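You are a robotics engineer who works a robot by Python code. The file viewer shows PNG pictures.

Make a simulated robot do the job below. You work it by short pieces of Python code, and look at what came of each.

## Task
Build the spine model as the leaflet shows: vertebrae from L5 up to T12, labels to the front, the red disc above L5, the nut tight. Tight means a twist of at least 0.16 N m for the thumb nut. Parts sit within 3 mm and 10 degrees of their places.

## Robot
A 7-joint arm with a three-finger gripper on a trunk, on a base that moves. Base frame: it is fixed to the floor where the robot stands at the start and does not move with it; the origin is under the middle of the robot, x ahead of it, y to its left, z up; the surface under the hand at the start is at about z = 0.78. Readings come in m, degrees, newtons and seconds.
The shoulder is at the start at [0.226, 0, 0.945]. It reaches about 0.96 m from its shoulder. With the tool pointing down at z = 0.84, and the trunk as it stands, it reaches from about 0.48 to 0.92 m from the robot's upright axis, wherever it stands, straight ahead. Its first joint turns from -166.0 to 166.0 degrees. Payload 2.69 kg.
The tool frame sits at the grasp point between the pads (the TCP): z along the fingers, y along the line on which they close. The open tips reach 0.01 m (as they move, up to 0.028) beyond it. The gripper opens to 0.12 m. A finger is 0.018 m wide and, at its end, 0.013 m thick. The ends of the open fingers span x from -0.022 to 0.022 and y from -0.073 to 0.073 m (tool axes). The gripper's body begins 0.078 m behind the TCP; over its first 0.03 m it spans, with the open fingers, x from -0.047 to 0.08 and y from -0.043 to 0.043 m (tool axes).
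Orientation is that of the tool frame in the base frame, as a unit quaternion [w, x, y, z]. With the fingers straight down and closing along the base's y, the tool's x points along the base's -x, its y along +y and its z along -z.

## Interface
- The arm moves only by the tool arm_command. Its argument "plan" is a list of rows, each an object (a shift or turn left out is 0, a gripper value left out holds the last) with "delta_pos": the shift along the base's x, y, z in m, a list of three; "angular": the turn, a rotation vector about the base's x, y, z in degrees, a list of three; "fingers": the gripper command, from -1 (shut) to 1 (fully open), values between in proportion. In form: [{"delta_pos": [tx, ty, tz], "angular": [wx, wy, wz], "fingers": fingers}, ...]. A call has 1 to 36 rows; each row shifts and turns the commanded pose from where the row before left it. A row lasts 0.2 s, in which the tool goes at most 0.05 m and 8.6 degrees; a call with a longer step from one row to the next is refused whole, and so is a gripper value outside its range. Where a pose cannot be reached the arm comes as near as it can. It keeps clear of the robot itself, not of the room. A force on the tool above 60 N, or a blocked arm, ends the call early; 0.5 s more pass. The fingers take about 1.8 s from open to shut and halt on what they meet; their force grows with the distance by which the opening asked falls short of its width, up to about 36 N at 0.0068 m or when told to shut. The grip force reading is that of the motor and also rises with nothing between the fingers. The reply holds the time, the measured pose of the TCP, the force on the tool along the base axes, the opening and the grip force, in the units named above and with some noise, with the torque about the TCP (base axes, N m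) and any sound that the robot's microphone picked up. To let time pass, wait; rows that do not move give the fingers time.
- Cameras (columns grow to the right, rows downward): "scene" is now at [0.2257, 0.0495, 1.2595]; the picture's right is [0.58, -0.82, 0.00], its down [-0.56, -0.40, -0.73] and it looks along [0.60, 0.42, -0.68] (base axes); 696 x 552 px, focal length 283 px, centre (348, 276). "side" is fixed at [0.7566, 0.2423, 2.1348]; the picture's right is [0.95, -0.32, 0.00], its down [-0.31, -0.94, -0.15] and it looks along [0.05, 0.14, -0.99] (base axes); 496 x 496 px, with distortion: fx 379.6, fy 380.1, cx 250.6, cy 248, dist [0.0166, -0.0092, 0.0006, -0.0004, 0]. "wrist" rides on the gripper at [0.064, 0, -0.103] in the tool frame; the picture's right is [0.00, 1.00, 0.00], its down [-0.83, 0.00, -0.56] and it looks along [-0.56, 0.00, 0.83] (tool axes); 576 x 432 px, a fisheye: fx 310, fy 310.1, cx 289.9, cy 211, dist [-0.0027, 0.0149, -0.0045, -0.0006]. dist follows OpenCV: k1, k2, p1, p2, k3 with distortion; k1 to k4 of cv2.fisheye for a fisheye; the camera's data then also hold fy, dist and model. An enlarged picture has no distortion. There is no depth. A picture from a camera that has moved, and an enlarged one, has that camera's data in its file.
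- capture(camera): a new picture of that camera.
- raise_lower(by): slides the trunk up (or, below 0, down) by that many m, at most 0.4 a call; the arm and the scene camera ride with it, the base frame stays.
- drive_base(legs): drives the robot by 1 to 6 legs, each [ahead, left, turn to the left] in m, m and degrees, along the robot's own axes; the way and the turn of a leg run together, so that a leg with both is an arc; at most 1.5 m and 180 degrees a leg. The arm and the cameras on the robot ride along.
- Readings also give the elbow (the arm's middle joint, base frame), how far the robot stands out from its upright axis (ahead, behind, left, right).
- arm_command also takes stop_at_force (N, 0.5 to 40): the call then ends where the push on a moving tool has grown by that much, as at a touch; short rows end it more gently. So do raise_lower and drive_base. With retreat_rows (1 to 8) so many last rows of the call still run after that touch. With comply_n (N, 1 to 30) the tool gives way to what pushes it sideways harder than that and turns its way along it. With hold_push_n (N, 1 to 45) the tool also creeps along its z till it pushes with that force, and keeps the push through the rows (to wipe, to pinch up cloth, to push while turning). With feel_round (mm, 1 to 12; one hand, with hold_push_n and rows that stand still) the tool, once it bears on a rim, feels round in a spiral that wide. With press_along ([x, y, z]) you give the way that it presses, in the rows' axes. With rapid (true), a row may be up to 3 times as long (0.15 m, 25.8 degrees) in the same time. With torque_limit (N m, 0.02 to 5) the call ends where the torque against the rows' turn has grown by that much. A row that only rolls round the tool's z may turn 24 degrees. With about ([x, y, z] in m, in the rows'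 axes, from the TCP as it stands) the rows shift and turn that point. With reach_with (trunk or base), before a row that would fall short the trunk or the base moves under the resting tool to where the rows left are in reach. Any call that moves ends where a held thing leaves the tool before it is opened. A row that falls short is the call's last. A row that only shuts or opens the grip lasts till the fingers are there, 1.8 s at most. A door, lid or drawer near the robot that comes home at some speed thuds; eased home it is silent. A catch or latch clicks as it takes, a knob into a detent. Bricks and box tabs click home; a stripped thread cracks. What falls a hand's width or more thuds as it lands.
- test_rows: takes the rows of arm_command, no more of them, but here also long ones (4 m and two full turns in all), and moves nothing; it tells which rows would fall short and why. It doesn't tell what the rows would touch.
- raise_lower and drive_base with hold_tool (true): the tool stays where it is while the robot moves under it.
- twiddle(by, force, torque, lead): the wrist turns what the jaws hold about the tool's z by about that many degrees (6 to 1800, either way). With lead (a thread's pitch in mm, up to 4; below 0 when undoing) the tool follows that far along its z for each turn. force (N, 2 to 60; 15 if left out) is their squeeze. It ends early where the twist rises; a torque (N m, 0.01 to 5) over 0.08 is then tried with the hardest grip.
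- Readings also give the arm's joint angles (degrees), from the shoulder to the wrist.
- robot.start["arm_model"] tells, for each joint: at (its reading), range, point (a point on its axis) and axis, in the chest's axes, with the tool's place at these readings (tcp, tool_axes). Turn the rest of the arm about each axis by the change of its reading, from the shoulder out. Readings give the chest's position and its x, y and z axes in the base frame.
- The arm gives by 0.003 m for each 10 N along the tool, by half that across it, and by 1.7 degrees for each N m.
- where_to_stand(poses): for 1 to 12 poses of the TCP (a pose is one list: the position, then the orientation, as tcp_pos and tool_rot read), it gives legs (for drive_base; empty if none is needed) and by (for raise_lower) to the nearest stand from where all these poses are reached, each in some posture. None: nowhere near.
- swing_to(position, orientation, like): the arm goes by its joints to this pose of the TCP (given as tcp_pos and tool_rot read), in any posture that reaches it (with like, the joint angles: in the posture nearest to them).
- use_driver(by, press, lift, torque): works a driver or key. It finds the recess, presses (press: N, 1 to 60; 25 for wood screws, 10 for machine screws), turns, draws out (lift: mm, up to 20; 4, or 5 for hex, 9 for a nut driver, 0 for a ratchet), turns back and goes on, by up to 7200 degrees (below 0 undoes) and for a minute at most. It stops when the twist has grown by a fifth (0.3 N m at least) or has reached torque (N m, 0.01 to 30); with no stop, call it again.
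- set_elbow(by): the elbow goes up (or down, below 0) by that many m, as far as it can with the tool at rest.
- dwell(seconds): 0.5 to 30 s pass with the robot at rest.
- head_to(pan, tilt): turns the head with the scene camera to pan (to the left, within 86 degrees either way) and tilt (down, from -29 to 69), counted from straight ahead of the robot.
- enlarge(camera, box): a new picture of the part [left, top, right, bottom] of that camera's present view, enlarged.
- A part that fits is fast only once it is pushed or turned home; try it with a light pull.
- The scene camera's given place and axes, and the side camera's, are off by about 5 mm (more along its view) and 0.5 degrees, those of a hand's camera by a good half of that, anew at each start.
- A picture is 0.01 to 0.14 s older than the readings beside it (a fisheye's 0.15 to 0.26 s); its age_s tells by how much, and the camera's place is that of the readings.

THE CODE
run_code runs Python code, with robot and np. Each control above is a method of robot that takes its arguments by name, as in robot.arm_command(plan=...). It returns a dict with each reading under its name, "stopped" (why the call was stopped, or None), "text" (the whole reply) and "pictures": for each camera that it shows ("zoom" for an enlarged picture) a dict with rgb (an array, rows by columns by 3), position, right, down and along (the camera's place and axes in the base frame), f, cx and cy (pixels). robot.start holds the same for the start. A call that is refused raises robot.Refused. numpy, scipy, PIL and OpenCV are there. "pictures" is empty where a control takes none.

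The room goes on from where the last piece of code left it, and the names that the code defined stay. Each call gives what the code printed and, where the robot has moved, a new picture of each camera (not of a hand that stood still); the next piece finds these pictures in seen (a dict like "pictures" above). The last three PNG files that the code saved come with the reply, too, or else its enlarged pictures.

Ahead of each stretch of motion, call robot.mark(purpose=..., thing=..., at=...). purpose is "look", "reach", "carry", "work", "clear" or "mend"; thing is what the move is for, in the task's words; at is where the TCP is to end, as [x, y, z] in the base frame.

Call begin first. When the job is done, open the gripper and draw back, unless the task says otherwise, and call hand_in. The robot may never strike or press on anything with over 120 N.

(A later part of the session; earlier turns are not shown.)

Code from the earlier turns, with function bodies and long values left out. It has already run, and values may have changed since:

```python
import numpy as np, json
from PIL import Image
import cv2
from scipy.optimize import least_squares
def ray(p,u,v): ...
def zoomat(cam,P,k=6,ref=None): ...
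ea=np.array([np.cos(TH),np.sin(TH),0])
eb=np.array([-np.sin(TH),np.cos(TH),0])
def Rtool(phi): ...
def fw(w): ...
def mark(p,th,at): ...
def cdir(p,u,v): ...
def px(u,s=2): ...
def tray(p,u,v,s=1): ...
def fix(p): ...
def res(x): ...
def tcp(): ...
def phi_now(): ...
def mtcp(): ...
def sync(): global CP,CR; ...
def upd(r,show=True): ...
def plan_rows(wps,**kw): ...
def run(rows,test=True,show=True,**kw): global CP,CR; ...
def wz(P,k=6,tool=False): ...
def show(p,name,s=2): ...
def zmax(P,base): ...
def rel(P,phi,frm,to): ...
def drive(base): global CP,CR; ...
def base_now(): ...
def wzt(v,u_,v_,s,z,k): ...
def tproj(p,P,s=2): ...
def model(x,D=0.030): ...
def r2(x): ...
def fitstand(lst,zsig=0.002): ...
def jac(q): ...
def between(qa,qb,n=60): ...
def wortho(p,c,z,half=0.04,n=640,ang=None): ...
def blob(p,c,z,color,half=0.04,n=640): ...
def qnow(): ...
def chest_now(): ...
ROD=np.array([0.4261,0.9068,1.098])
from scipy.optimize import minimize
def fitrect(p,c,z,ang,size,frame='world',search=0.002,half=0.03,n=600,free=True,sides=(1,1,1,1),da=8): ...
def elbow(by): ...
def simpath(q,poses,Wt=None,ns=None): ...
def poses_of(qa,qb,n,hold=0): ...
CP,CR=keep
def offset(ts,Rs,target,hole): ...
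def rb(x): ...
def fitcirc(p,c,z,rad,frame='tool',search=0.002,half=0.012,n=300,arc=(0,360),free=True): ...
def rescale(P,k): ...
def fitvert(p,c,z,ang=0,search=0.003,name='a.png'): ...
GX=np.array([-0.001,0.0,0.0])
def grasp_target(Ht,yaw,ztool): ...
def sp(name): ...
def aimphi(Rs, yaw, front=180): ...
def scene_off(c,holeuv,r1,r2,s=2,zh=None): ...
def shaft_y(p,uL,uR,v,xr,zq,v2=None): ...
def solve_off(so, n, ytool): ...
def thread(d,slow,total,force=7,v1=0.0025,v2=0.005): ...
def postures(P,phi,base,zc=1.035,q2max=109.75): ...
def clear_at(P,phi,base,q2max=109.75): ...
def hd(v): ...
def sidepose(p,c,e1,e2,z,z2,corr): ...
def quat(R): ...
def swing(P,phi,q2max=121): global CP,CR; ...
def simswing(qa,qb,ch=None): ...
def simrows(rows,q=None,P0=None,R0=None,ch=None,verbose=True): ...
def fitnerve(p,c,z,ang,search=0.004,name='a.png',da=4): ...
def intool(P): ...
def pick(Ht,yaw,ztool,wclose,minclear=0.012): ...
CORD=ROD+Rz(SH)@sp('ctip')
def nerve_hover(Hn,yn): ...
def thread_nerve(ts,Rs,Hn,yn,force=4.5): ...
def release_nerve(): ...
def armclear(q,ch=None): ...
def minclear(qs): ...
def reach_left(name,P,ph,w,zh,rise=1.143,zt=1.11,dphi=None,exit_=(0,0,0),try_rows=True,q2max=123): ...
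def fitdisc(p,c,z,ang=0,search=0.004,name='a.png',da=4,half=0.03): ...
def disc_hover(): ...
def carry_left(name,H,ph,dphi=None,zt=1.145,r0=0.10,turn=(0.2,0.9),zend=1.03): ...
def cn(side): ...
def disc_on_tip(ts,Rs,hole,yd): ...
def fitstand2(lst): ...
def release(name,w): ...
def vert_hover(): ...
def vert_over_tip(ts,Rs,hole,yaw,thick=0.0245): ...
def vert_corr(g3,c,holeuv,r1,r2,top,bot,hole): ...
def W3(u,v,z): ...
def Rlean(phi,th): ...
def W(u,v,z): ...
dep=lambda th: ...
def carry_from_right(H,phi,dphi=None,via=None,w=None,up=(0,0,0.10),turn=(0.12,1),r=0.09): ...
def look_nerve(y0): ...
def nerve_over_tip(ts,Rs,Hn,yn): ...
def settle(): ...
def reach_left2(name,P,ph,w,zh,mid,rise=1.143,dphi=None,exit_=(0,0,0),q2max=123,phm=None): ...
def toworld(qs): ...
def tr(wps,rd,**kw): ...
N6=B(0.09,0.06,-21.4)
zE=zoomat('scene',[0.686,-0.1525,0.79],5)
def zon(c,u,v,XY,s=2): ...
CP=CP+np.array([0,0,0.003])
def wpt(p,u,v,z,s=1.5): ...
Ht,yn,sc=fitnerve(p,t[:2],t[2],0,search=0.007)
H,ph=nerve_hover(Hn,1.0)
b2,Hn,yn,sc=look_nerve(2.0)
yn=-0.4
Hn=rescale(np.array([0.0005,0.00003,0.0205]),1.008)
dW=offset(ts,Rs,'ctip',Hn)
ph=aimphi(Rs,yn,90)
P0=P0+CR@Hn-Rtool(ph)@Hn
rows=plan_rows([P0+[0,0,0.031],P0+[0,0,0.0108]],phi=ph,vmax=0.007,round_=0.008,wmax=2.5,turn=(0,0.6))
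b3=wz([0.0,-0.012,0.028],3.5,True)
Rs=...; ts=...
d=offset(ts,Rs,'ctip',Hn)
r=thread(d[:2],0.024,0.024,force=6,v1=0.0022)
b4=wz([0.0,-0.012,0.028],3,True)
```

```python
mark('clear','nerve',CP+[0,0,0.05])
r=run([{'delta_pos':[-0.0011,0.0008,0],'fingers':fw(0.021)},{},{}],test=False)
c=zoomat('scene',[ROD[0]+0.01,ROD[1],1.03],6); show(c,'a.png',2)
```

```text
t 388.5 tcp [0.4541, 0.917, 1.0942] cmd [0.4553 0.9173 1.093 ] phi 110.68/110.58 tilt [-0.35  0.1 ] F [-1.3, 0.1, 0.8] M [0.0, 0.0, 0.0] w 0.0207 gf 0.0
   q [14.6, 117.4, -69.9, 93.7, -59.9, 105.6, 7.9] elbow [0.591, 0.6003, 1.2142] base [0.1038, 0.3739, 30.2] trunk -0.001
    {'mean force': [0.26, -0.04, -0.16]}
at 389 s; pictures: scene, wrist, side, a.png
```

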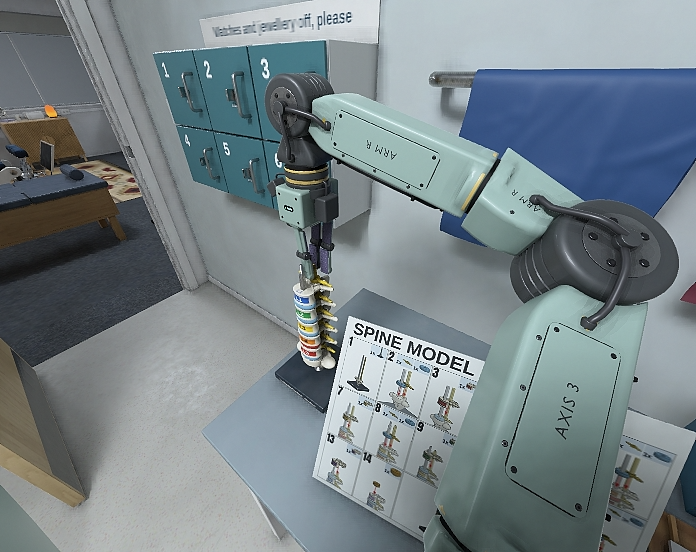

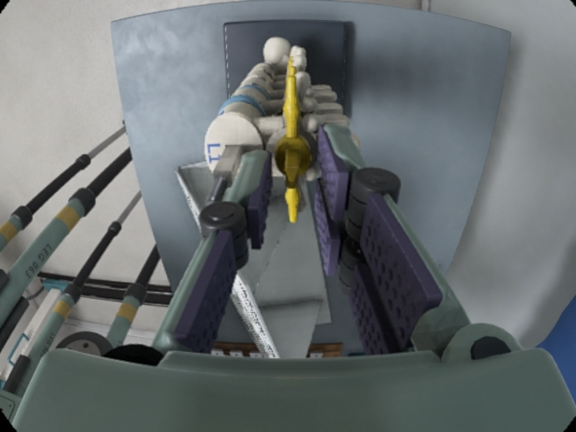

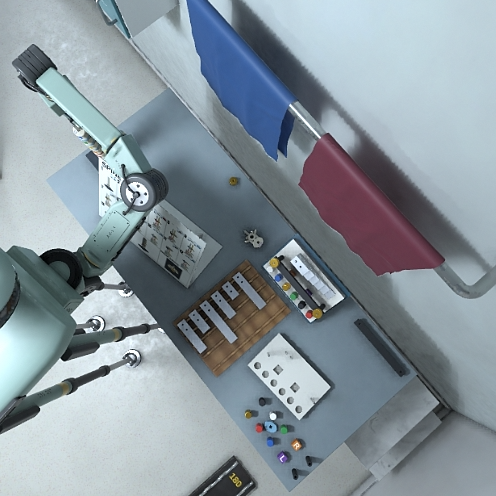

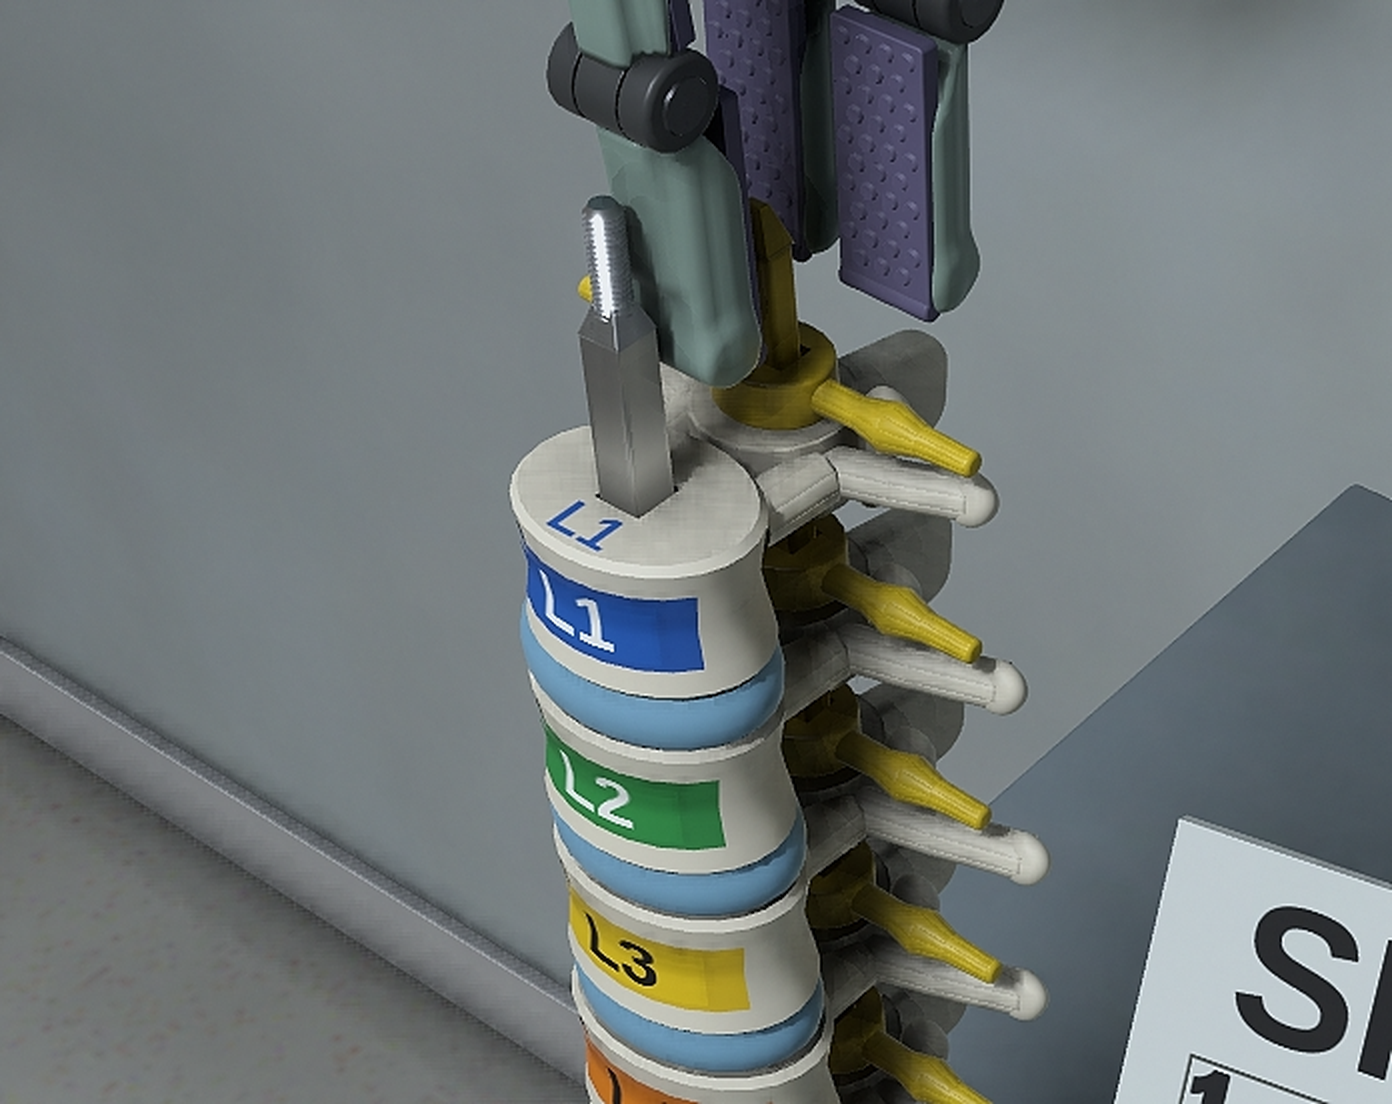

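```python
def spt(c,u,v,z,s=1.5):
    o,d_=ray(c,px(u,s),px(v,s)); return o+d_*(z-o[2])/d_[2]
cor=np.array([spt(zE,*uv,0.790) for uv in ((503,398),(533,390),(566,431),(535,441))]); E0=cor.mean(0); print(E0,np.linalg.norm(np.roll(cor,1,0)-cor,axis=1)*1000)
er=-np.r_[eb[:2],0]; eu=np.r_[ea[:2],0]
ru=lambda Pw: np.array([(Pw-E0)@er,(Pw-E0)@eu])*1000
print([ru(x).round(1) for x in cor])
for nm,top,base in (('white',(402,236),(349,287)),('green',(643,264),(586,313)),('red',(536,518),(481,563)),('blue',(807,549),(740,598)),('yellow',(272,487),(225,533))):
    b_=spt(zE,*base,0.780); print(nm,ru(b_).round(1),[ (z,ru(spt(zE,*top,z)).round(1)) for z in (0.802,0.806)])
for nm,uv in (('orange',(775,290)),('orange',(838,392)),('orange',(940,403)),('purple',(947,567)),('purple',(1022,686))): print(nm,ru(spt(zE,*uv,0.780)).round(1))
# top view
n=700; s=(np.arange(n)-n/2)*0.0003
for z,nm in ((0.790,'a.png'),):
    Pg=E0[None,None,:]+s[None,:,None]*er-s[:,None,None]*eu; Pg[...,2]=z
    q=(Pg-zE['position'])@np.stack([zE['right'],zE['down'],zE['along']],1); uv=(q[...,:2]/q[...,2:]*zE['f']+[zE['cx'],zE['cy']]).astype(np.float32)
    Image.fromarray(cv2.remap(zE['rgb'],uv[...,0],uv[...,1],cv2.INTER_CUBIC)).save(nm)
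sE=zoomat('side',[0.70,-0.17,0.79],6); show(sE,'b.png',2)
```

```text
[ 0.6873 -0.155   0.79  ] [9.2541 8.5844 8.9658 9.0675]
[array([-5.4,  3. ]), array([2.7, 5.7]), array([ 5.6, -2.8]), array([-2.9, -5.9])]
white [-23.5  30.3] [(0.802, array([-18.7,  33.4])), (0.806, array([-21.5,  31.3]))]
green [33.  30.4] [(0.802, array([37.1, 33. ])), (0.806, array([34. , 30.9]))]
red [-22.6 -29.5] [(0.802, array([-19.8, -27.6])), (0.806, array([-22.5, -29.3]))]
blue [ 32.8 -30.2] [(0.802, array([ 37.3, -27.3])), (0.806, array([ 34.1, -29. ]))]
yellow [-79.  -29.8] [(0.802, array([-76.4, -27.8])), (0.806, array([-78.8, -29.4]))]
orange [84.  41.5]
orange [84.1 18.1]
orange [107.2  18.2]
purple [ 84.4 -18.4]
purple [ 84.8 -41. ]
at 389 s; pictures: a.png, b.png
```

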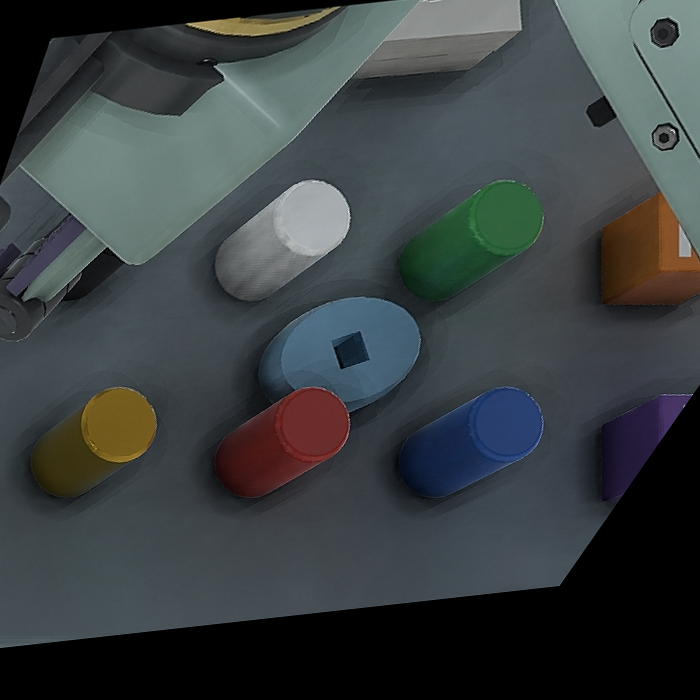

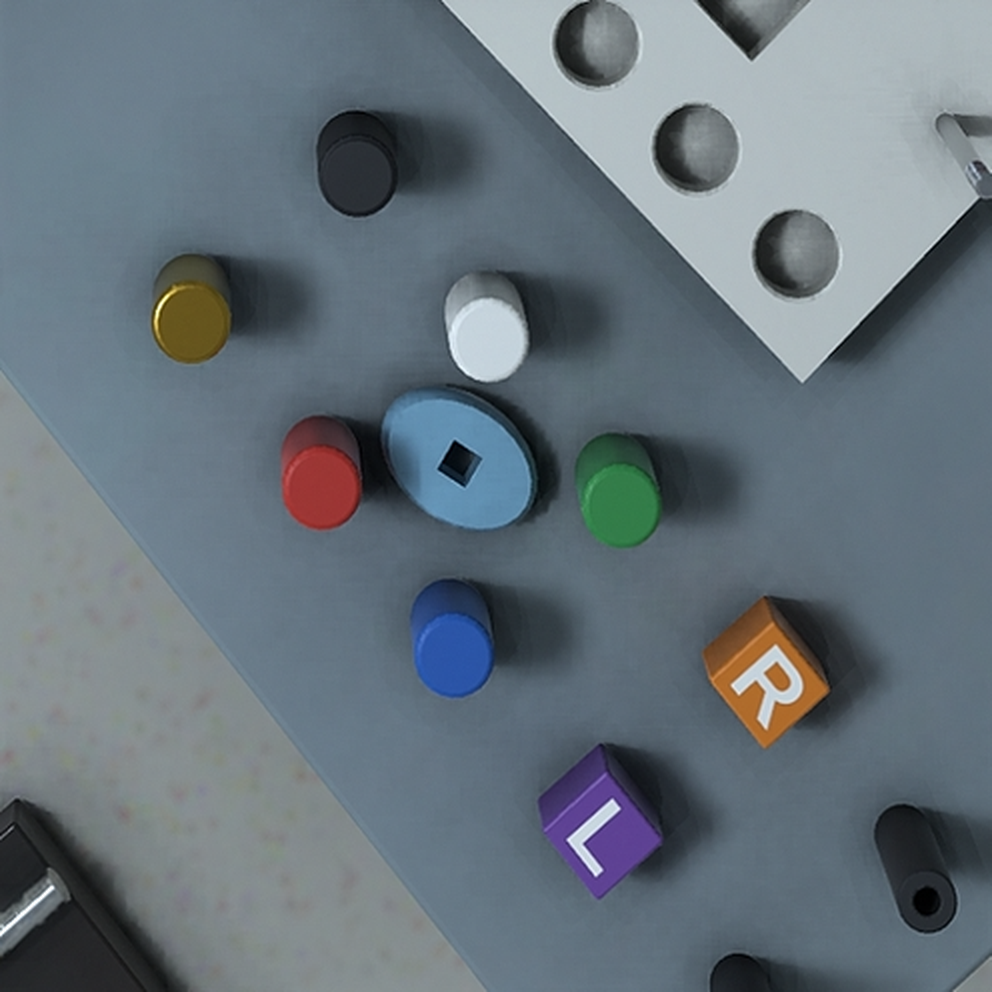

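```python
PEG=np.array([(-23.2,30.3),(33,30.3),(-23,-29.8),(33,-29.8),(-79,30.3),(-79,-29.8)]); EA,EB=23.1,17.0
def rectd(c,al,y0,y1,hx,Q):
    n=np.array([np.cos(al),np.sin(al)]); t=np.array([-n[1],n[0]]); q=Q-c
    return np.hypot(np.maximum(np.maximum(y0-q@n,q@n-y1),0),np.maximum(np.abs(q@t)-hx,0))
BLK=np.array([(84+i,s*(18.3+j)) for s in(1,-1) for i,j in [(0,k) for k in range(0,24,2)]+[(k,0) for k in range(0,24,2)]])
def handclear(c,al,w):
    "al: direction toward the double fingers"
    return min((rectd(c,al,w/2,w/2+13,22,PEG)-11).min(),(rectd(c,al,-w/2-13,-w/2,9,PEG)-11).min(),rectd(c,al,w/2,w/2+13,22,BLK).min())
sup=lambda ang: np.hypot(EA*np.cos(ang),EB*np.sin(ang))
best=[]
for ad in range(0,360,3):
    al=np.radians(ad); h=sup(al-np.radians(19)); t=np.array([-np.sin(al),np.cos(al)]); n=np.array([np.cos(al),np.sin(al)])
    m=max((min(handclear(t*x,al,w) for w in (2*h+4,2*h)),x) for x in np.arange(-6,6.1,1)); best.append((round(m[0],1),ad,m[1]))
print(sorted(best)[::-1][:8])
def pushsim(path,rho=15,mu=0.9,state=(0,0,19)):
    "path: list of (hand centre x,y, alpha deg, opening); the single finger pushes"
    p=np.array(state[:2],float); th=np.radians(state[2]); out=[]; prev=None
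    for a,b in zip(path[:-1],path[1:]):
        for u in np.linspace(0,1,60)[1:]:
            s=np.array(a,float)*(1-u)+np.array(b,float)*u; al=np.radians(s[2]); n=np.array([np.cos(al),np.sin(al)]); t=np.array([-n[1],n[0]])
            pad=s[:2]-n*s[3]/2
            R=np.array([[np.cos(th),-np.sin(th)],[np.sin(th),np.cos(th)]]); m=R.T@(-n); r=R@(np.array([EA**2*m[0],EB**2*m[1]])/np.hypot(EA*m[0],EB*m[1]))
            pen=(pad-(p+r))@n; xc=(p+r-pad)@t
            if pen>0 and prev is not None:
                v=n*pen+t*(((pad-prev[0])@t)); k=np.array([-r[1],r[0]]); M=np.eye(2)+np.outer(k,k)/rho**2; f=np.linalg.solve(M,v)
                if abs(f@t)>mu*(f@n):
                    f=n+t*mu*np.sign(f@t); f=f*pen/((M@f)@n)
                p=p+f; th+=(k@f)/rho**2
            prev=(pad,al)
            g=np.linspace(0,2*np.pi,180); Q=p+np.stack([EA*np.cos(g),EB*np.sin(g)],1)@R.T
            out.append((*p,np.degrees(th),xc if pen>0 else 0,(p-s[:2])@t,handclear(s[:2],al,s[3]),np.linalg.norm(Q[:,None]-PEG[None],axis=2).min()-11))
    o=np.array(out); return dict(end=o[-1,:3].round(1),xc=(o[:,3].min().round(1),o[:,3].max().round(1)),xdisc=o[-1,4].round(1),hand=o[:,5].min().round(1),disc=o[:,6].min().round(1))
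for y0,y1 in ((0,0),(-4,0),(-5,2),(-6,3),(-7,3),(-7,5)):
    for rho in (12,18):
        print(y0,y1,rho,pushsim([(10.5,y0,0,72),(24.5,y1,0,72),(24.5,y1,0,46)],rho))
```

```text
[(np.float64(-1.6), 327, np.float64(-6.0)), (np.float64(-2.4), 330, np.float64(-3.0)), (np.float64(-2.8), 324, np.float64(-6.0)), (np.float64(-2.9), 189, np.float64(-5.0)), (np.float64(-2.9), 186, np.float64(-3.0)), (np.float64(-3.0), 357, np.float64(2.0)), (np.float64(-3.0), 177, np.float64(1.0)), (np.float64(-3.0), 171, np.float64(4.0))]
0 0 12 {'end': array([23.5,  3.2, 27.2]), 'xc': (np.float64(-3.3), np.float64(0.0)), 'xdisc': np.float64(3.2), 'hand': np.float64(4.8), 'disc': np.float64(-2.1)}
0 0 18 {'end': array([23.6,  2.4, 25.2]), 'xc': (np.float64(-3.3), np.float64(0.0)), 'xdisc': np.float64(2.4), 'hand': np.float64(4.8), 'disc': np.float64(-1.1)}
-4 0 12 {'end': array([24. ,  3.3, 19.2]), 'xc': (np.float64(-1.0), np.float64(0.0)), 'xdisc': np.float64(3.3), 'hand': np.float64(3.3), 'disc': np.float64(-1.4)}
-4 0 18 {'end': array([24. ,  3.3, 19.2]), 'xc': (np.float64(-0.8), np.float64(0.0)), 'xdisc': np.float64(3.3), 'hand': np.float64(3.3), 'disc': np.float64(-1.4)}
-5 2 12 {'end': array([24.3,  3.2, 13. ]), 'xc': (np.float64(-1.7), np.float64(0.1)), 'xdisc': np.float64(1.2), 'hand': np.float64(3.0), 'disc': np.float64(-0.9)}
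-5 2 18 {'end': array([24.3,  3.9, 14.7]), 'xc': (np.float64(-1.3), np.float64(0.1)), 'xdisc': np.float64(1.9), 'hand': np.float64(3.0), 'disc': np.float64(-1.7)}
-6 3 12 {'end': array([24.5,  3.2,  8.9]), 'xc': (np.float64(-1.9), np.float64(0.7)), 'xdisc': np.float64(0.2), 'hand': np.float64(2.9), 'disc': np.float64(-0.5)}
-6 3 18 {'end': array([24.4,  4.3, 11.6]), 'xc': (np.float64(-1.3), np.float64(0.7)), 'xdisc': np.float64(1.3), 'hand': np.float64(2.9), 'disc': np.float64(-1.8)}
-7 3 12 {'end': array([24.5,  3.1,  6.8]), 'xc': (np.float64(-1.5), np.float64(1.5)), 'xdisc': np.float64(0.1), 'hand': np.float64(2.8), 'disc': np.float64(-0.4)}
-7 3 18 {'end': array([24.4,  4.4, 10.1]), 'xc': (np.float64(-0.9), np.float64(1.5)), 'xdisc': np.float64(1.4), 'hand': np.float64(2.8), 'disc': np.float64(-1.9)}
-7 5 12 {'end': array([24.6,  3.1,  2.7]), 'xc': (np.float64(-2.7), np.float64(1.0)), 'xdisc': np.float64(-1.9), 'hand': np.float64(2.8), 'disc': np.float64(-0.0)}
-7 5 18 {'end': array([24.5,  4.8,  7. ]), 'xc': (np.float64(-1.9), np.float64(1.0)), 'xdisc': np.float64(-0.2), 'hand': np.float64(2.8), 'disc': np.float64(-2.0)}
at 389 s; pictures: none, as the robot has not moved
```

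```python
PEG0=PEG.copy(); BLK0=BLK.copy()
def pushsim2(path,rho=15,mu=0.9,state=(0,0,19),N=14):
    p=np.array(state[:2],float); th=np.radians(state[2]); out=[]; prev=None; g=np.linspace(0,2*np.pi,72); E_=np.stack([EA*np.cos(g),EB*np.sin(g)],1); pen0=None
    for a,b in zip(path[:-1],path[1:]):
        for u in np.linspace(0,1,N+1)[(0 if prev is None else 1):]:
            s=np.array(a,float)*(1-u)+np.array(b,float)*u; al=np.radians(s[2]); n=np.array([np.cos(al),np.sin(al)]); t=np.array([-n[1],n[0]])
            pad=s[:2]-n*s[3]/2
            R=np.array([[np.cos(th),-np.sin(th)],[np.sin(th),np.cos(th)]]); m=R.T@(-n); r=R@(np.array([EA**2*m[0],EB**2*m[1]])/np.hypot(EA*m[0],EB*m[1]))
            pen=(pad-(p+r))@n; xc=(p+r-pad)@t
            if pen0 is None: pen0=pen
            if pen>0 and prev is not None:
                step=(pad-prev)@n; v=n*pen+t*((pad-prev)@t)*min(1,pen/max(step,1e-6)); k=np.array([-r[1],r[0]]); M=np.eye(2)+np.outer(k,k)/rho**2; f=np.linalg.solve(M,v)
                if abs(f@t)>mu*(f@n):
                    f=n+t*mu*np.sign(f@t); f=f*pen/((M@f)@n)
                p=p+f; th+=(k@f)/rho**2
            prev=pad
            out.append((*p,np.degrees(th),xc if pen>0 else 0,(p-s[:2])@t,handclear(s[:2],al,s[3]),np.linalg.norm((p+E_@R.T)[:,None]-PEG[None],axis=2).min()-11))
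    o=np.array(out); return dict(end=o[-1,:3],xc=np.abs(o[:,3]).max(),xdisc=o[-1,4],hand=o[:,5].min(),disc=o[:,6].min(),gap=-pen0,rel=o[-1,2]-path[-1][2])
def mk(x): return [(x[0],x[1],x[2],x[3]),(x[4],x[5],x[6],x[3]),(x[4],x[5],x[6],46)]
def cost(x):
    c=0
    for rho in (12,18):
        o=pushsim2(mk(x),rho)
        c+=(o['rel']/3)**2+(o['xdisc']/2)**2+(max(0,3-o['hand'])/0.5)**2+(max(0,0.8-o['disc'])/0.5)**2+(max(0,2.5-o['gap'])/0.5)**2+max(0,o['xc']-5)**2
    return c+((x[3]-58)/10)**2+((x[6]-x[2])/15)**2+(x[4]/20)**2
for side,sg,x0 in (('left',-1,[5,-6,0,62,16,3,5]),('right',1,[10.5,-7,0,72,26,4,4])):
    PEG=PEG0*sg; BLK=BLK0*sg
    s_=minimize(cost,x0,method='Nelder-Mead',options=dict(maxfev=500,initial_simplex=np.vstack([x0,x0+np.eye(7)*2])))
    print(side,s_.fun.round(2),s_.x.round(1))
    for rho in (12,18): print('  ',{k:np.round(v,1) for k,v in pushsim2(mk(s_.x),rho,N=40).items()})
```

```text
left 28.81 [ 6.6 -9.3 -2.4 62.6 12.5  4.5 -1.4]
   {'end': array([12.5,  2.1,  3.8]), 'xc': np.float64(3.7), 'xdisc': np.float64(-2.4), 'hand': np.float64(2.7), 'disc': np.float64(0.8), 'gap': np.float64(2.0), 'rel': np.float64(5.3)}
   {'end': array([12.5,  3.6,  7.5]), 'xc': np.float64(2.9), 'xdisc': np.float64(-0.9), 'hand': np.float64(2.7), 'disc': np.float64(-0.9), 'gap': np.float64(2.0), 'rel': np.float64(8.9)}
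right 18.67 [11.1 -8.2 -1.2 71.8 20.7  4.3 -4.3]
   {'end': array([20.6,  1.9, -1.3]), 'xc': np.float64(3.4), 'xdisc': np.float64(-2.5), 'hand': np.float64(2.6), 'disc': np.float64(2.3), 'gap': np.float64(2.2), 'rel': np.float64(3.0)}
   {'end': array([20.6,  4. ,  3.9]), 'xc': np.float64(2.4), 'xdisc': np.float64(-0.3), 'hand': np.float64(2.6), 'disc': np.float64(-0.1), 'gap': np.float64(2.2), 'rel': np.float64(8.2)}
at 389 s; pictures: none, as the robot has not moved
```

```python
PEG=PEG0; BLK=BLK0
mark('clear','nerve',[CP[0],CP[1],1.142])
run(plan_rows([CP+CR@np.array([0,0.001,0])+[0,0,0.049]],vmax=0.025))
S0=E0+er*0.011-eu*0.008
mark('reach','blue disc',[S0[0],S0[1],0.809])
drive(N6)
rows=plan_rows([[0.66,0.17,1.125],[S0[0],S0[1],0.94],[S0[0],S0[1],0.852]],phi=20.2,turn=(0.05,0.8),w=0.072,wwin=(0.1,1),round_=[0.15,0.07],wmax=8.4,vmax=0.045)+[{},{}]
qs=simrows(rows); print(len(rows),minclear(qs)); assert minclear(qs)>0.02
run(rows)
t=intool(E0); print(t)
pE=wz(t+[0,0.008,0],1.7,True); show(pE,'b.png')
p=wz(t,3,True)
Ht,yd,sc=fitdisc(p,t[:2],t[2],-20,search=0.005,name='a.png',da=4)
```

```text
t 389.5 tcp [0.456, 0.9165, 1.1449] cmd [0.4562 0.9176 1.142 ] phi 110.68/110.58 tilt [-0.35  0.1 ] F [-0.1, -0.1, -0.2] M [-0.01, 0.0, 0.01] w 0.0207 gf 0.0
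   q [12.6, 121.2, -68.0, 86.4, -57.7, 110.3, 5.6] elbow [0.5775, 0.606, 1.2374] base [0.1038, 0.3739, 30.2] trunk -0.001
t 392.4 tcp [0.6453, 0.3882, 1.1439] cmd [0.6453 0.3882 1.1439] phi 80.75/80.75 tilt [-0.22  0.26] F [-0.6, 0.5, 0.8] M [0.0, 0.0, 0.01] w 0.0207 gf 0.0
   q [12.6, 121.1, -68.0, 86.4, -57.7, 110.3, 5.7] elbow [0.5949, 0.0578, 1.2356] base [0.0678, 0.0876, 0.2] trunk -0.001
 sim n=22 leaf {'up': 0.405, 'el': 0.38, 'fo': 0.305, 'hand': 0.148, 'cam': 0.197, 'fin': 0.065} rods {'el': 0.815, 'fo': 0.592, 'cam': 0.508} q [ 89.  96. -87. 110. -83.  90.   1.] miss 0.0000
22 0.06493252400554145
t 396.8 tcp [0.6839, -0.1675, 0.8503] cmd [ 0.6838 -0.1682  0.852 ] phi 20.39/20.20 tilt [0.16 0.38] F [-0.5, -0.5, 0.6] M [-0.02, 0.04, 0.01] w 0.0719 gf 0.1
   q [89.2, 95.8, -86.7, 109.9, -83.1, 90.7, 0.9] elbow [0.3337, -0.2663, 1.0754] base [0.0677, 0.0874, 0.1] trunk -0.001
    {'mean force': [0.16, 0.27, 0.09]}
[ 0.0078 -0.0112  0.062 ]
disc hole [  6.4018 -11.0464  62.    ] yaw -19.20 scale 0.9967
at 397 s; pictures: scene, wrist, side, b.png, a.png
```

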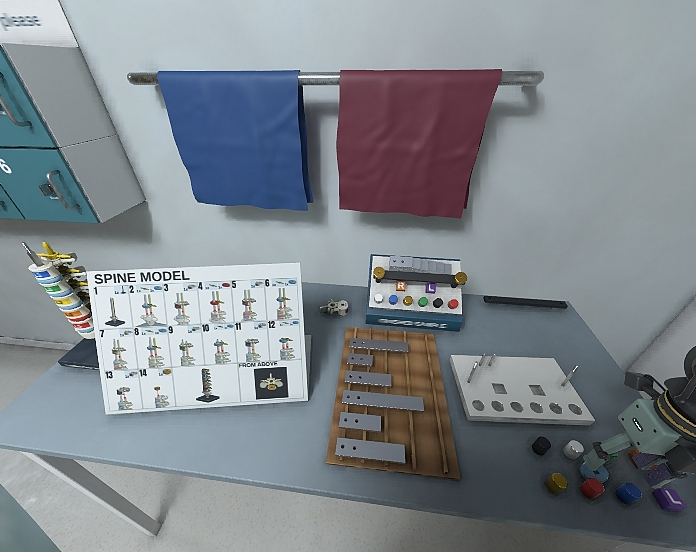

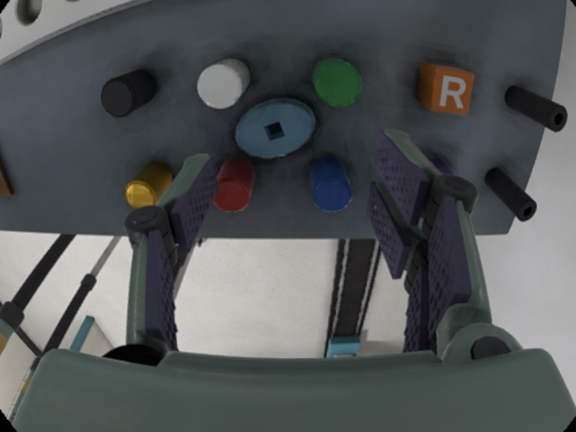

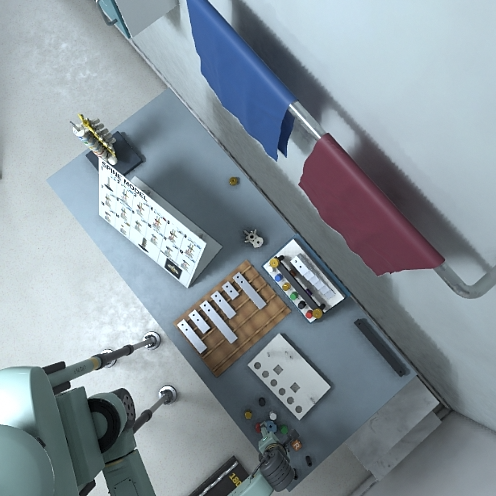

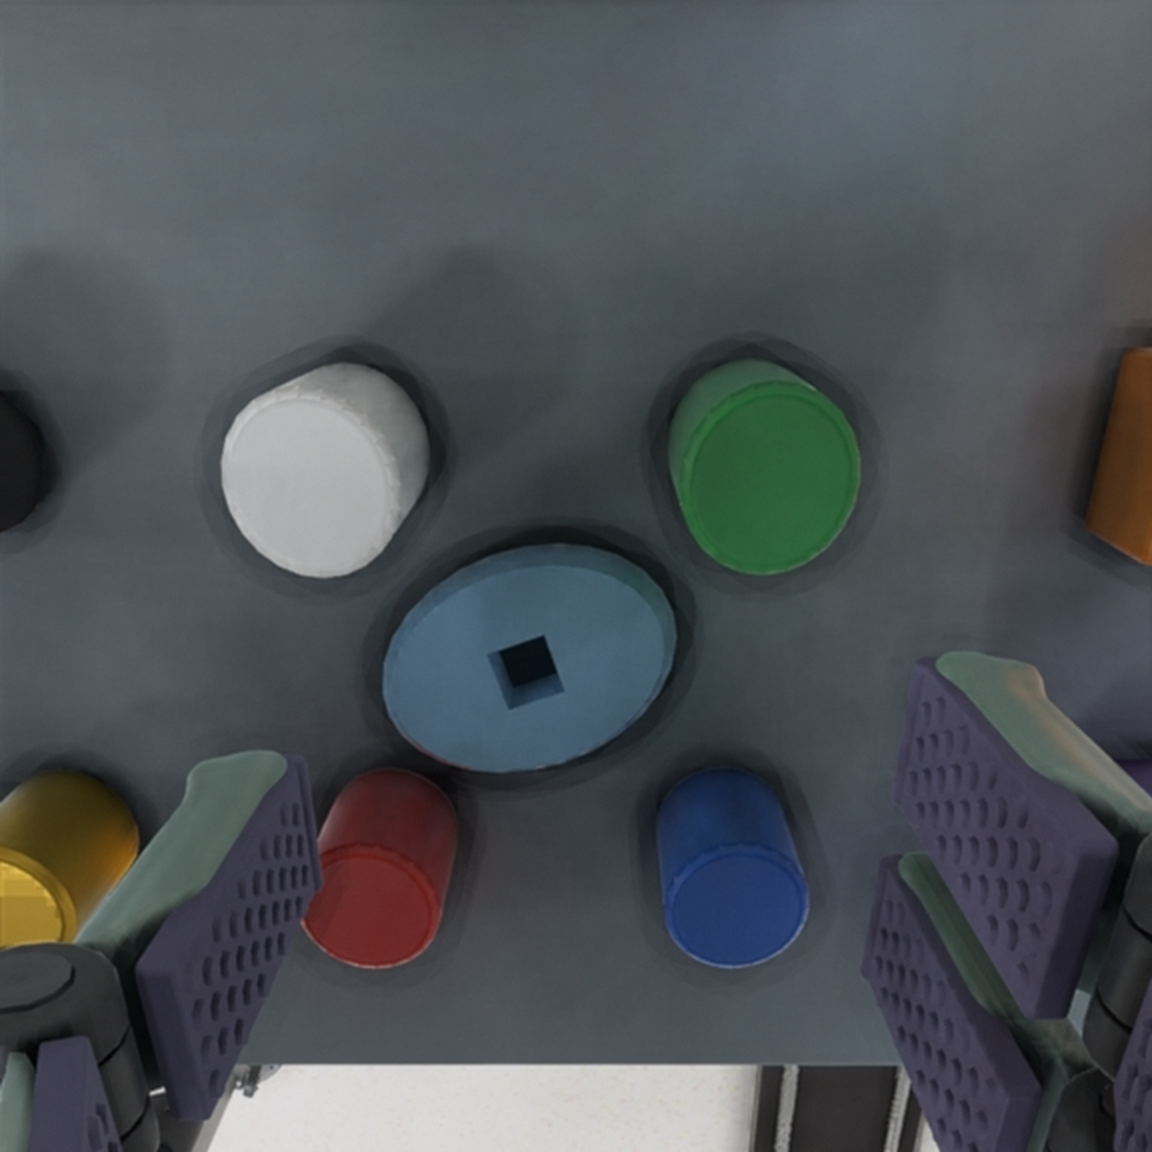

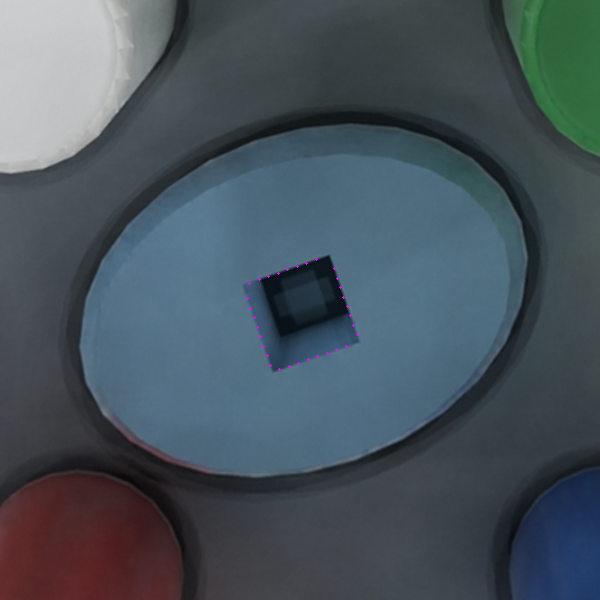

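```python
def overlay(p,cs,name,s=2):
    im=cv2.resize(p['rgb'],None,fx=s,fy=s,interpolation=cv2.INTER_CUBIC); g=np.linspace(0,2*np.pi,60)
    for (x,y,z,r_) in cs:
        for u,v in tproj(p,np.stack([x+r_*np.cos(g),y+r_*np.sin(g),z+0*g],1),s): cv2.circle(im,(int(round(u)),int(round(v))),1,(255,0,255),-1)
    Image.fromarray(im).save(name)
def tpt(p,u,v,z,s=2):
    o,d_=tray(p,u,v,s); return o+d_*(z-o[2])/d_[2]
zt=0.0718
pts={'white':[(222,467),(324,577),(250,543),(385,543),(260,397)],'green':[(861,466),(766,574),(697,544),(838,540),(820,393)],'red':[(375,967),(305,925),(432,938),(441,910)],'blue':[(735,967),(809,905),(664,912),(690,955),(783,952)]}
base={'white':[(348,363),(430,452),(400,385)],'green':[(750,360),(668,450),(695,388)],'red':[(390,769),(458,828),(345,790),(435,783)],'blue':[(722,769),(657,830),(675,788),(770,787)]}
def fitpeg(nm,h):
    Qt=np.array([tpt(pE,*uv,zt-h)[:2] for uv in pts[nm]]); Qb=np.array([tpt(pE,*uv,zt-0.001)[:2] for uv in base[nm]]); Q=np.r_[Qt,Qb]
    s_=least_squares(lambda x:np.linalg.norm(Q-x[:2],axis=1)-x[2],[*Q.mean(0),0.011]); return s_.x,np.std(s_.fun)
for h in (0.025,0.027,0.029): print(h,[(nm,(fitpeg(nm,h)[0]*1000).round(1),round(fitpeg(nm,h)[1]*1000,2)) for nm in pts])
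pg={nm:fitpeg(nm,0.027)[0] for nm in pts}
overlay(pE,[(x[0],x[1],z,x[2]) for x in pg.values() for z in (zt-0.001,zt-0.027)],'a.png')
```

```text
0.025 [('white', array([ 35.9, -36.4,  11.5]), np.float64(0.31)), ('green', array([36.3, 21.1, 11.4]), np.float64(0.14)), ('red', array([-25.2, -35.5,  11.6]), np.float64(0.5)), ('blue', array([-25.1,  22. ,  11.8]), np.float64(0.33))]
0.027 [('white', array([ 36.2, -36. ,  11.2]), np.float64(0.23)), ('green', array([36.6, 20.9, 11.2]), np.float64(0.15)), ('red', array([-24.6, -35.1,  11.2]), np.float64(0.3)), ('blue', array([-24.4,  21.7,  11.3]), np.float64(0.16))]
0.029 [('white', array([ 36.4, -35.7,  10.9]), np.float64(0.15)), ('green', array([36.8, 20.7, 10.9]), np.float64(0.19)), ('red', array([-24. , -34.8,  10.7]), np.float64(0.13)), ('blue', array([-23.7,  21.4,  10.9]), np.float64(0.16))]
at 397 s; pictures: a.png
```

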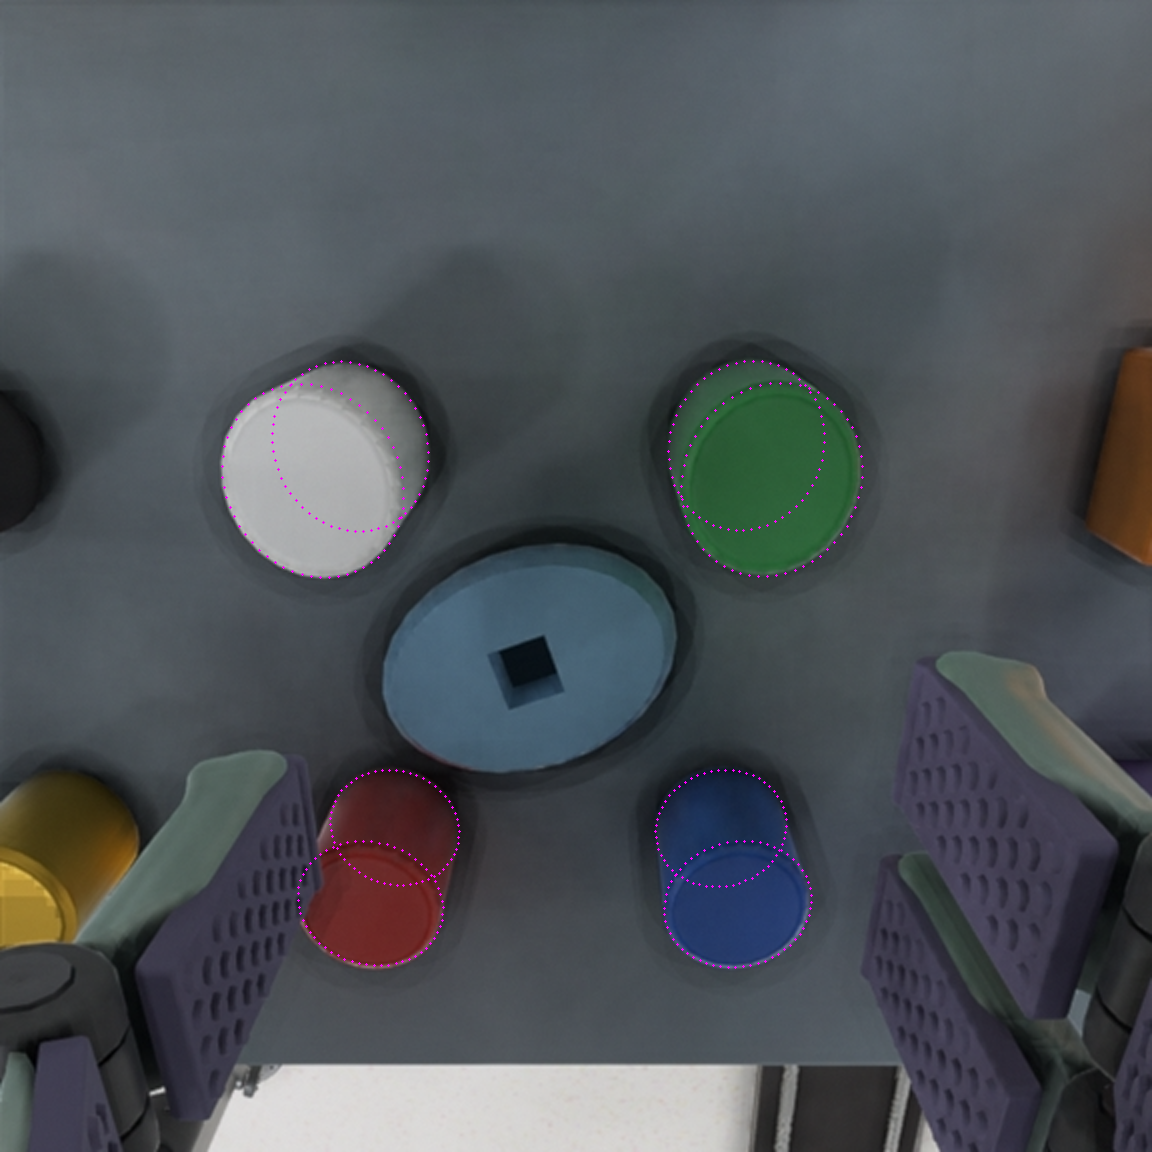

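```python
print(GX)
pg={nm:fitpeg(nm,0.0285)[0] for nm in pts}
D0=np.array([Ht[1],Ht[0]])*1000
PEG=np.array([[x[1]*1000,x[0]*1000] for x in pg.values()])-D0; print(PEG.round(1))
hand0=np.array([0.35,-1.1])-D0; print(hand0)
def handclear(c,al,w):
    return min((rectd(c,al,w/2,w/2+13,22.6,PEG)-11).min(),(rectd(c,al,-w/2-13,-w/2,9.6,PEG)-11).min(),rectd(c,al,w/2,w/2+13,22.6,BLK).min())
for path in ([(11.2,-7.3,0,72),(22.5,3,0,72),(22.5,3,0,46)],[(11.2,-7.3,0,72),(23,4.5,0,72),(23,3,0,46)],[(11.2,-7.3,0,72),(22,6,0,72),(23,2,0,46)],[(11.2,-7.3,0,72),(20,6,0,72),(23,1,0,46)],[(11.2,-7.3,0,72),(23,6,0,72),(23,6,0,46)],[(11.2,-7.3,0,72),(24,3,3,72),(24,3,3,46)]):
    print(path)
    for rho in (12,18): print('  ',{k:np.round(v,1).tolist() for k,v in pushsim2(path,rho,state=(0,0,19.2),N=40).items()})
```

```text
[-0.001  0.     0.   ]
[[-24.8  30. ]
 [ 31.8  30.4]
 [-23.8 -30.5]
 [ 32.6 -30.3]]
[11.3964 -7.5018]
[(11.2, -7.3, 0, 72), (22.5, 3, 0, 72), (22.5, 3, 0, 46)]
   {'end': [22.5, 3.0, 6.0], 'xc': 1.6, 'xdisc': -0.0, 'hand': 2.7, 'disc': 0.1, 'gap': 2.3, 'rel': 6.0}
   {'end': [22.5, 4.4, 9.5], 'xc': 1.6, 'xdisc': 1.4, 'hand': 2.7, 'disc': -1.5, 'gap': 2.3, 'rel': 9.5}
[(11.2, -7.3, 0, 72), (23, 4.5, 0, 72), (23, 3, 0, 46)]
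   {'end': [23.0, 2.8, 6.0], 'xc': 2.3, 'xdisc': -0.2, 'hand': 2.7, 'disc': 0.2, 'gap': 2.3, 'rel': 6.0}
   {'end': [23.0, 4.2, 9.6], 'xc': 1.6, 'xdisc': 1.2, 'hand': 2.7, 'disc': -1.5, 'gap': 2.3, 'rel': 9.6}
[(11.2, -7.3, 0, 72), (22, 6, 0, 72), (23, 2, 0, 46)]
   {'end': [23.0, 2.4, 8.8], 'xc': 3.4, 'xdisc': 0.4, 'hand': 2.7, 'disc': 0.4, 'gap': 2.3, 'rel': 8.8}
   {'end': [22.9, 3.6, 11.9], 'xc': 2.5, 'xdisc': 1.6, 'hand': 2.7, 'disc': -1.0, 'gap': 2.3, 'rel': 11.9}
[(11.2, -7.3, 0, 72), (20, 6, 0, 72), (23, 1, 0, 46)]
   {'end': [22.9, 2.2, 12.4], 'xc': 3.8, 'xdisc': 1.2, 'hand': 2.7, 'disc': 0.4, 'gap': 2.3, 'rel': 12.4}
   {'end': [22.8, 3.0, 14.6], 'xc': 3.0, 'xdisc': 2.0, 'hand': 2.7, 'disc': -0.7, 'gap': 2.3, 'rel': 14.6}
[(11.2, -7.3, 0, 72), (23, 6, 0, 72), (23, 6, 0, 46)]
   {'end': [23.1, 2.9, -0.3], 'xc': 3.2, 'xdisc': -3.1, 'hand': 2.7, 'disc': 0.4, 'gap': 2.3, 'rel': -0.3}
   {'end': [23.1, 5.0, 4.8], 'xc': 2.3, 'xdisc': -1.0, 'hand': 2.7, 'disc': -1.9, 'gap': 2.3, 'rel': 4.8}
[(11.2, -7.3, 0, 72), (24, 3, 3, 72), (24, 3, 3, 46)]
   {'end': [24.0, 3.8, 9.7], 'xc': 2.1, 'xdisc': 0.8, 'hand': 2.7, 'disc': -1.2, 'gap': 2.3, 'rel': 6.7}
   {'end': [23.9, 4.8, 12.3], 'xc': 2.1, 'xdisc': 1.8, 'hand': 2.7, 'disc': -2.4, 'gap': 2.3, 'rel': 9.3}
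at 397 s; pictures: none, as the robot has not moved
```

```python
mark('reach','blue disc',[CP[0],CP[1],0.809])
dz=0.043
rows=plan_rows([CP+CR@np.array([0.0002,-0.0002,0])-[0,0,dz]],vmax=0.005)
r=run(rows,test=False,stop_at_force=3)
pE2=wz([0.006,0,0.022],1.6,True); show(pE2,'b.png')
p=wz([0.006,-0.011,0.019],2.5,True)
Ht,yd,sc=fitdisc(p,[0.006,-0.011],0.019,-19,search=0.004,name='a.png',da=4)
```

```text
t 399.4 tcp [0.6821, -0.1682, 0.8098] cmd [ 0.684  -0.1679  0.809 ] phi 20.39/20.20 tilt [0.12 0.6 ] F [0.3, 0.1, -0.8] M [-0.01, 0.01, -0.02] w 0.0719 gf 0.0
   q [89.3, 93.1, -91.0, 110.5, -87.1, 87.6, 1.1] elbow [0.3331, -0.2693, 1.0552] base [0.0677, 0.0874, 0.1] trunk -0.001
disc hole [  8.8293 -11.8611  19.    ] yaw -19.38 scale 0.9783
at 399 s; pictures: scene, wrist, side, b.png, a.png
```

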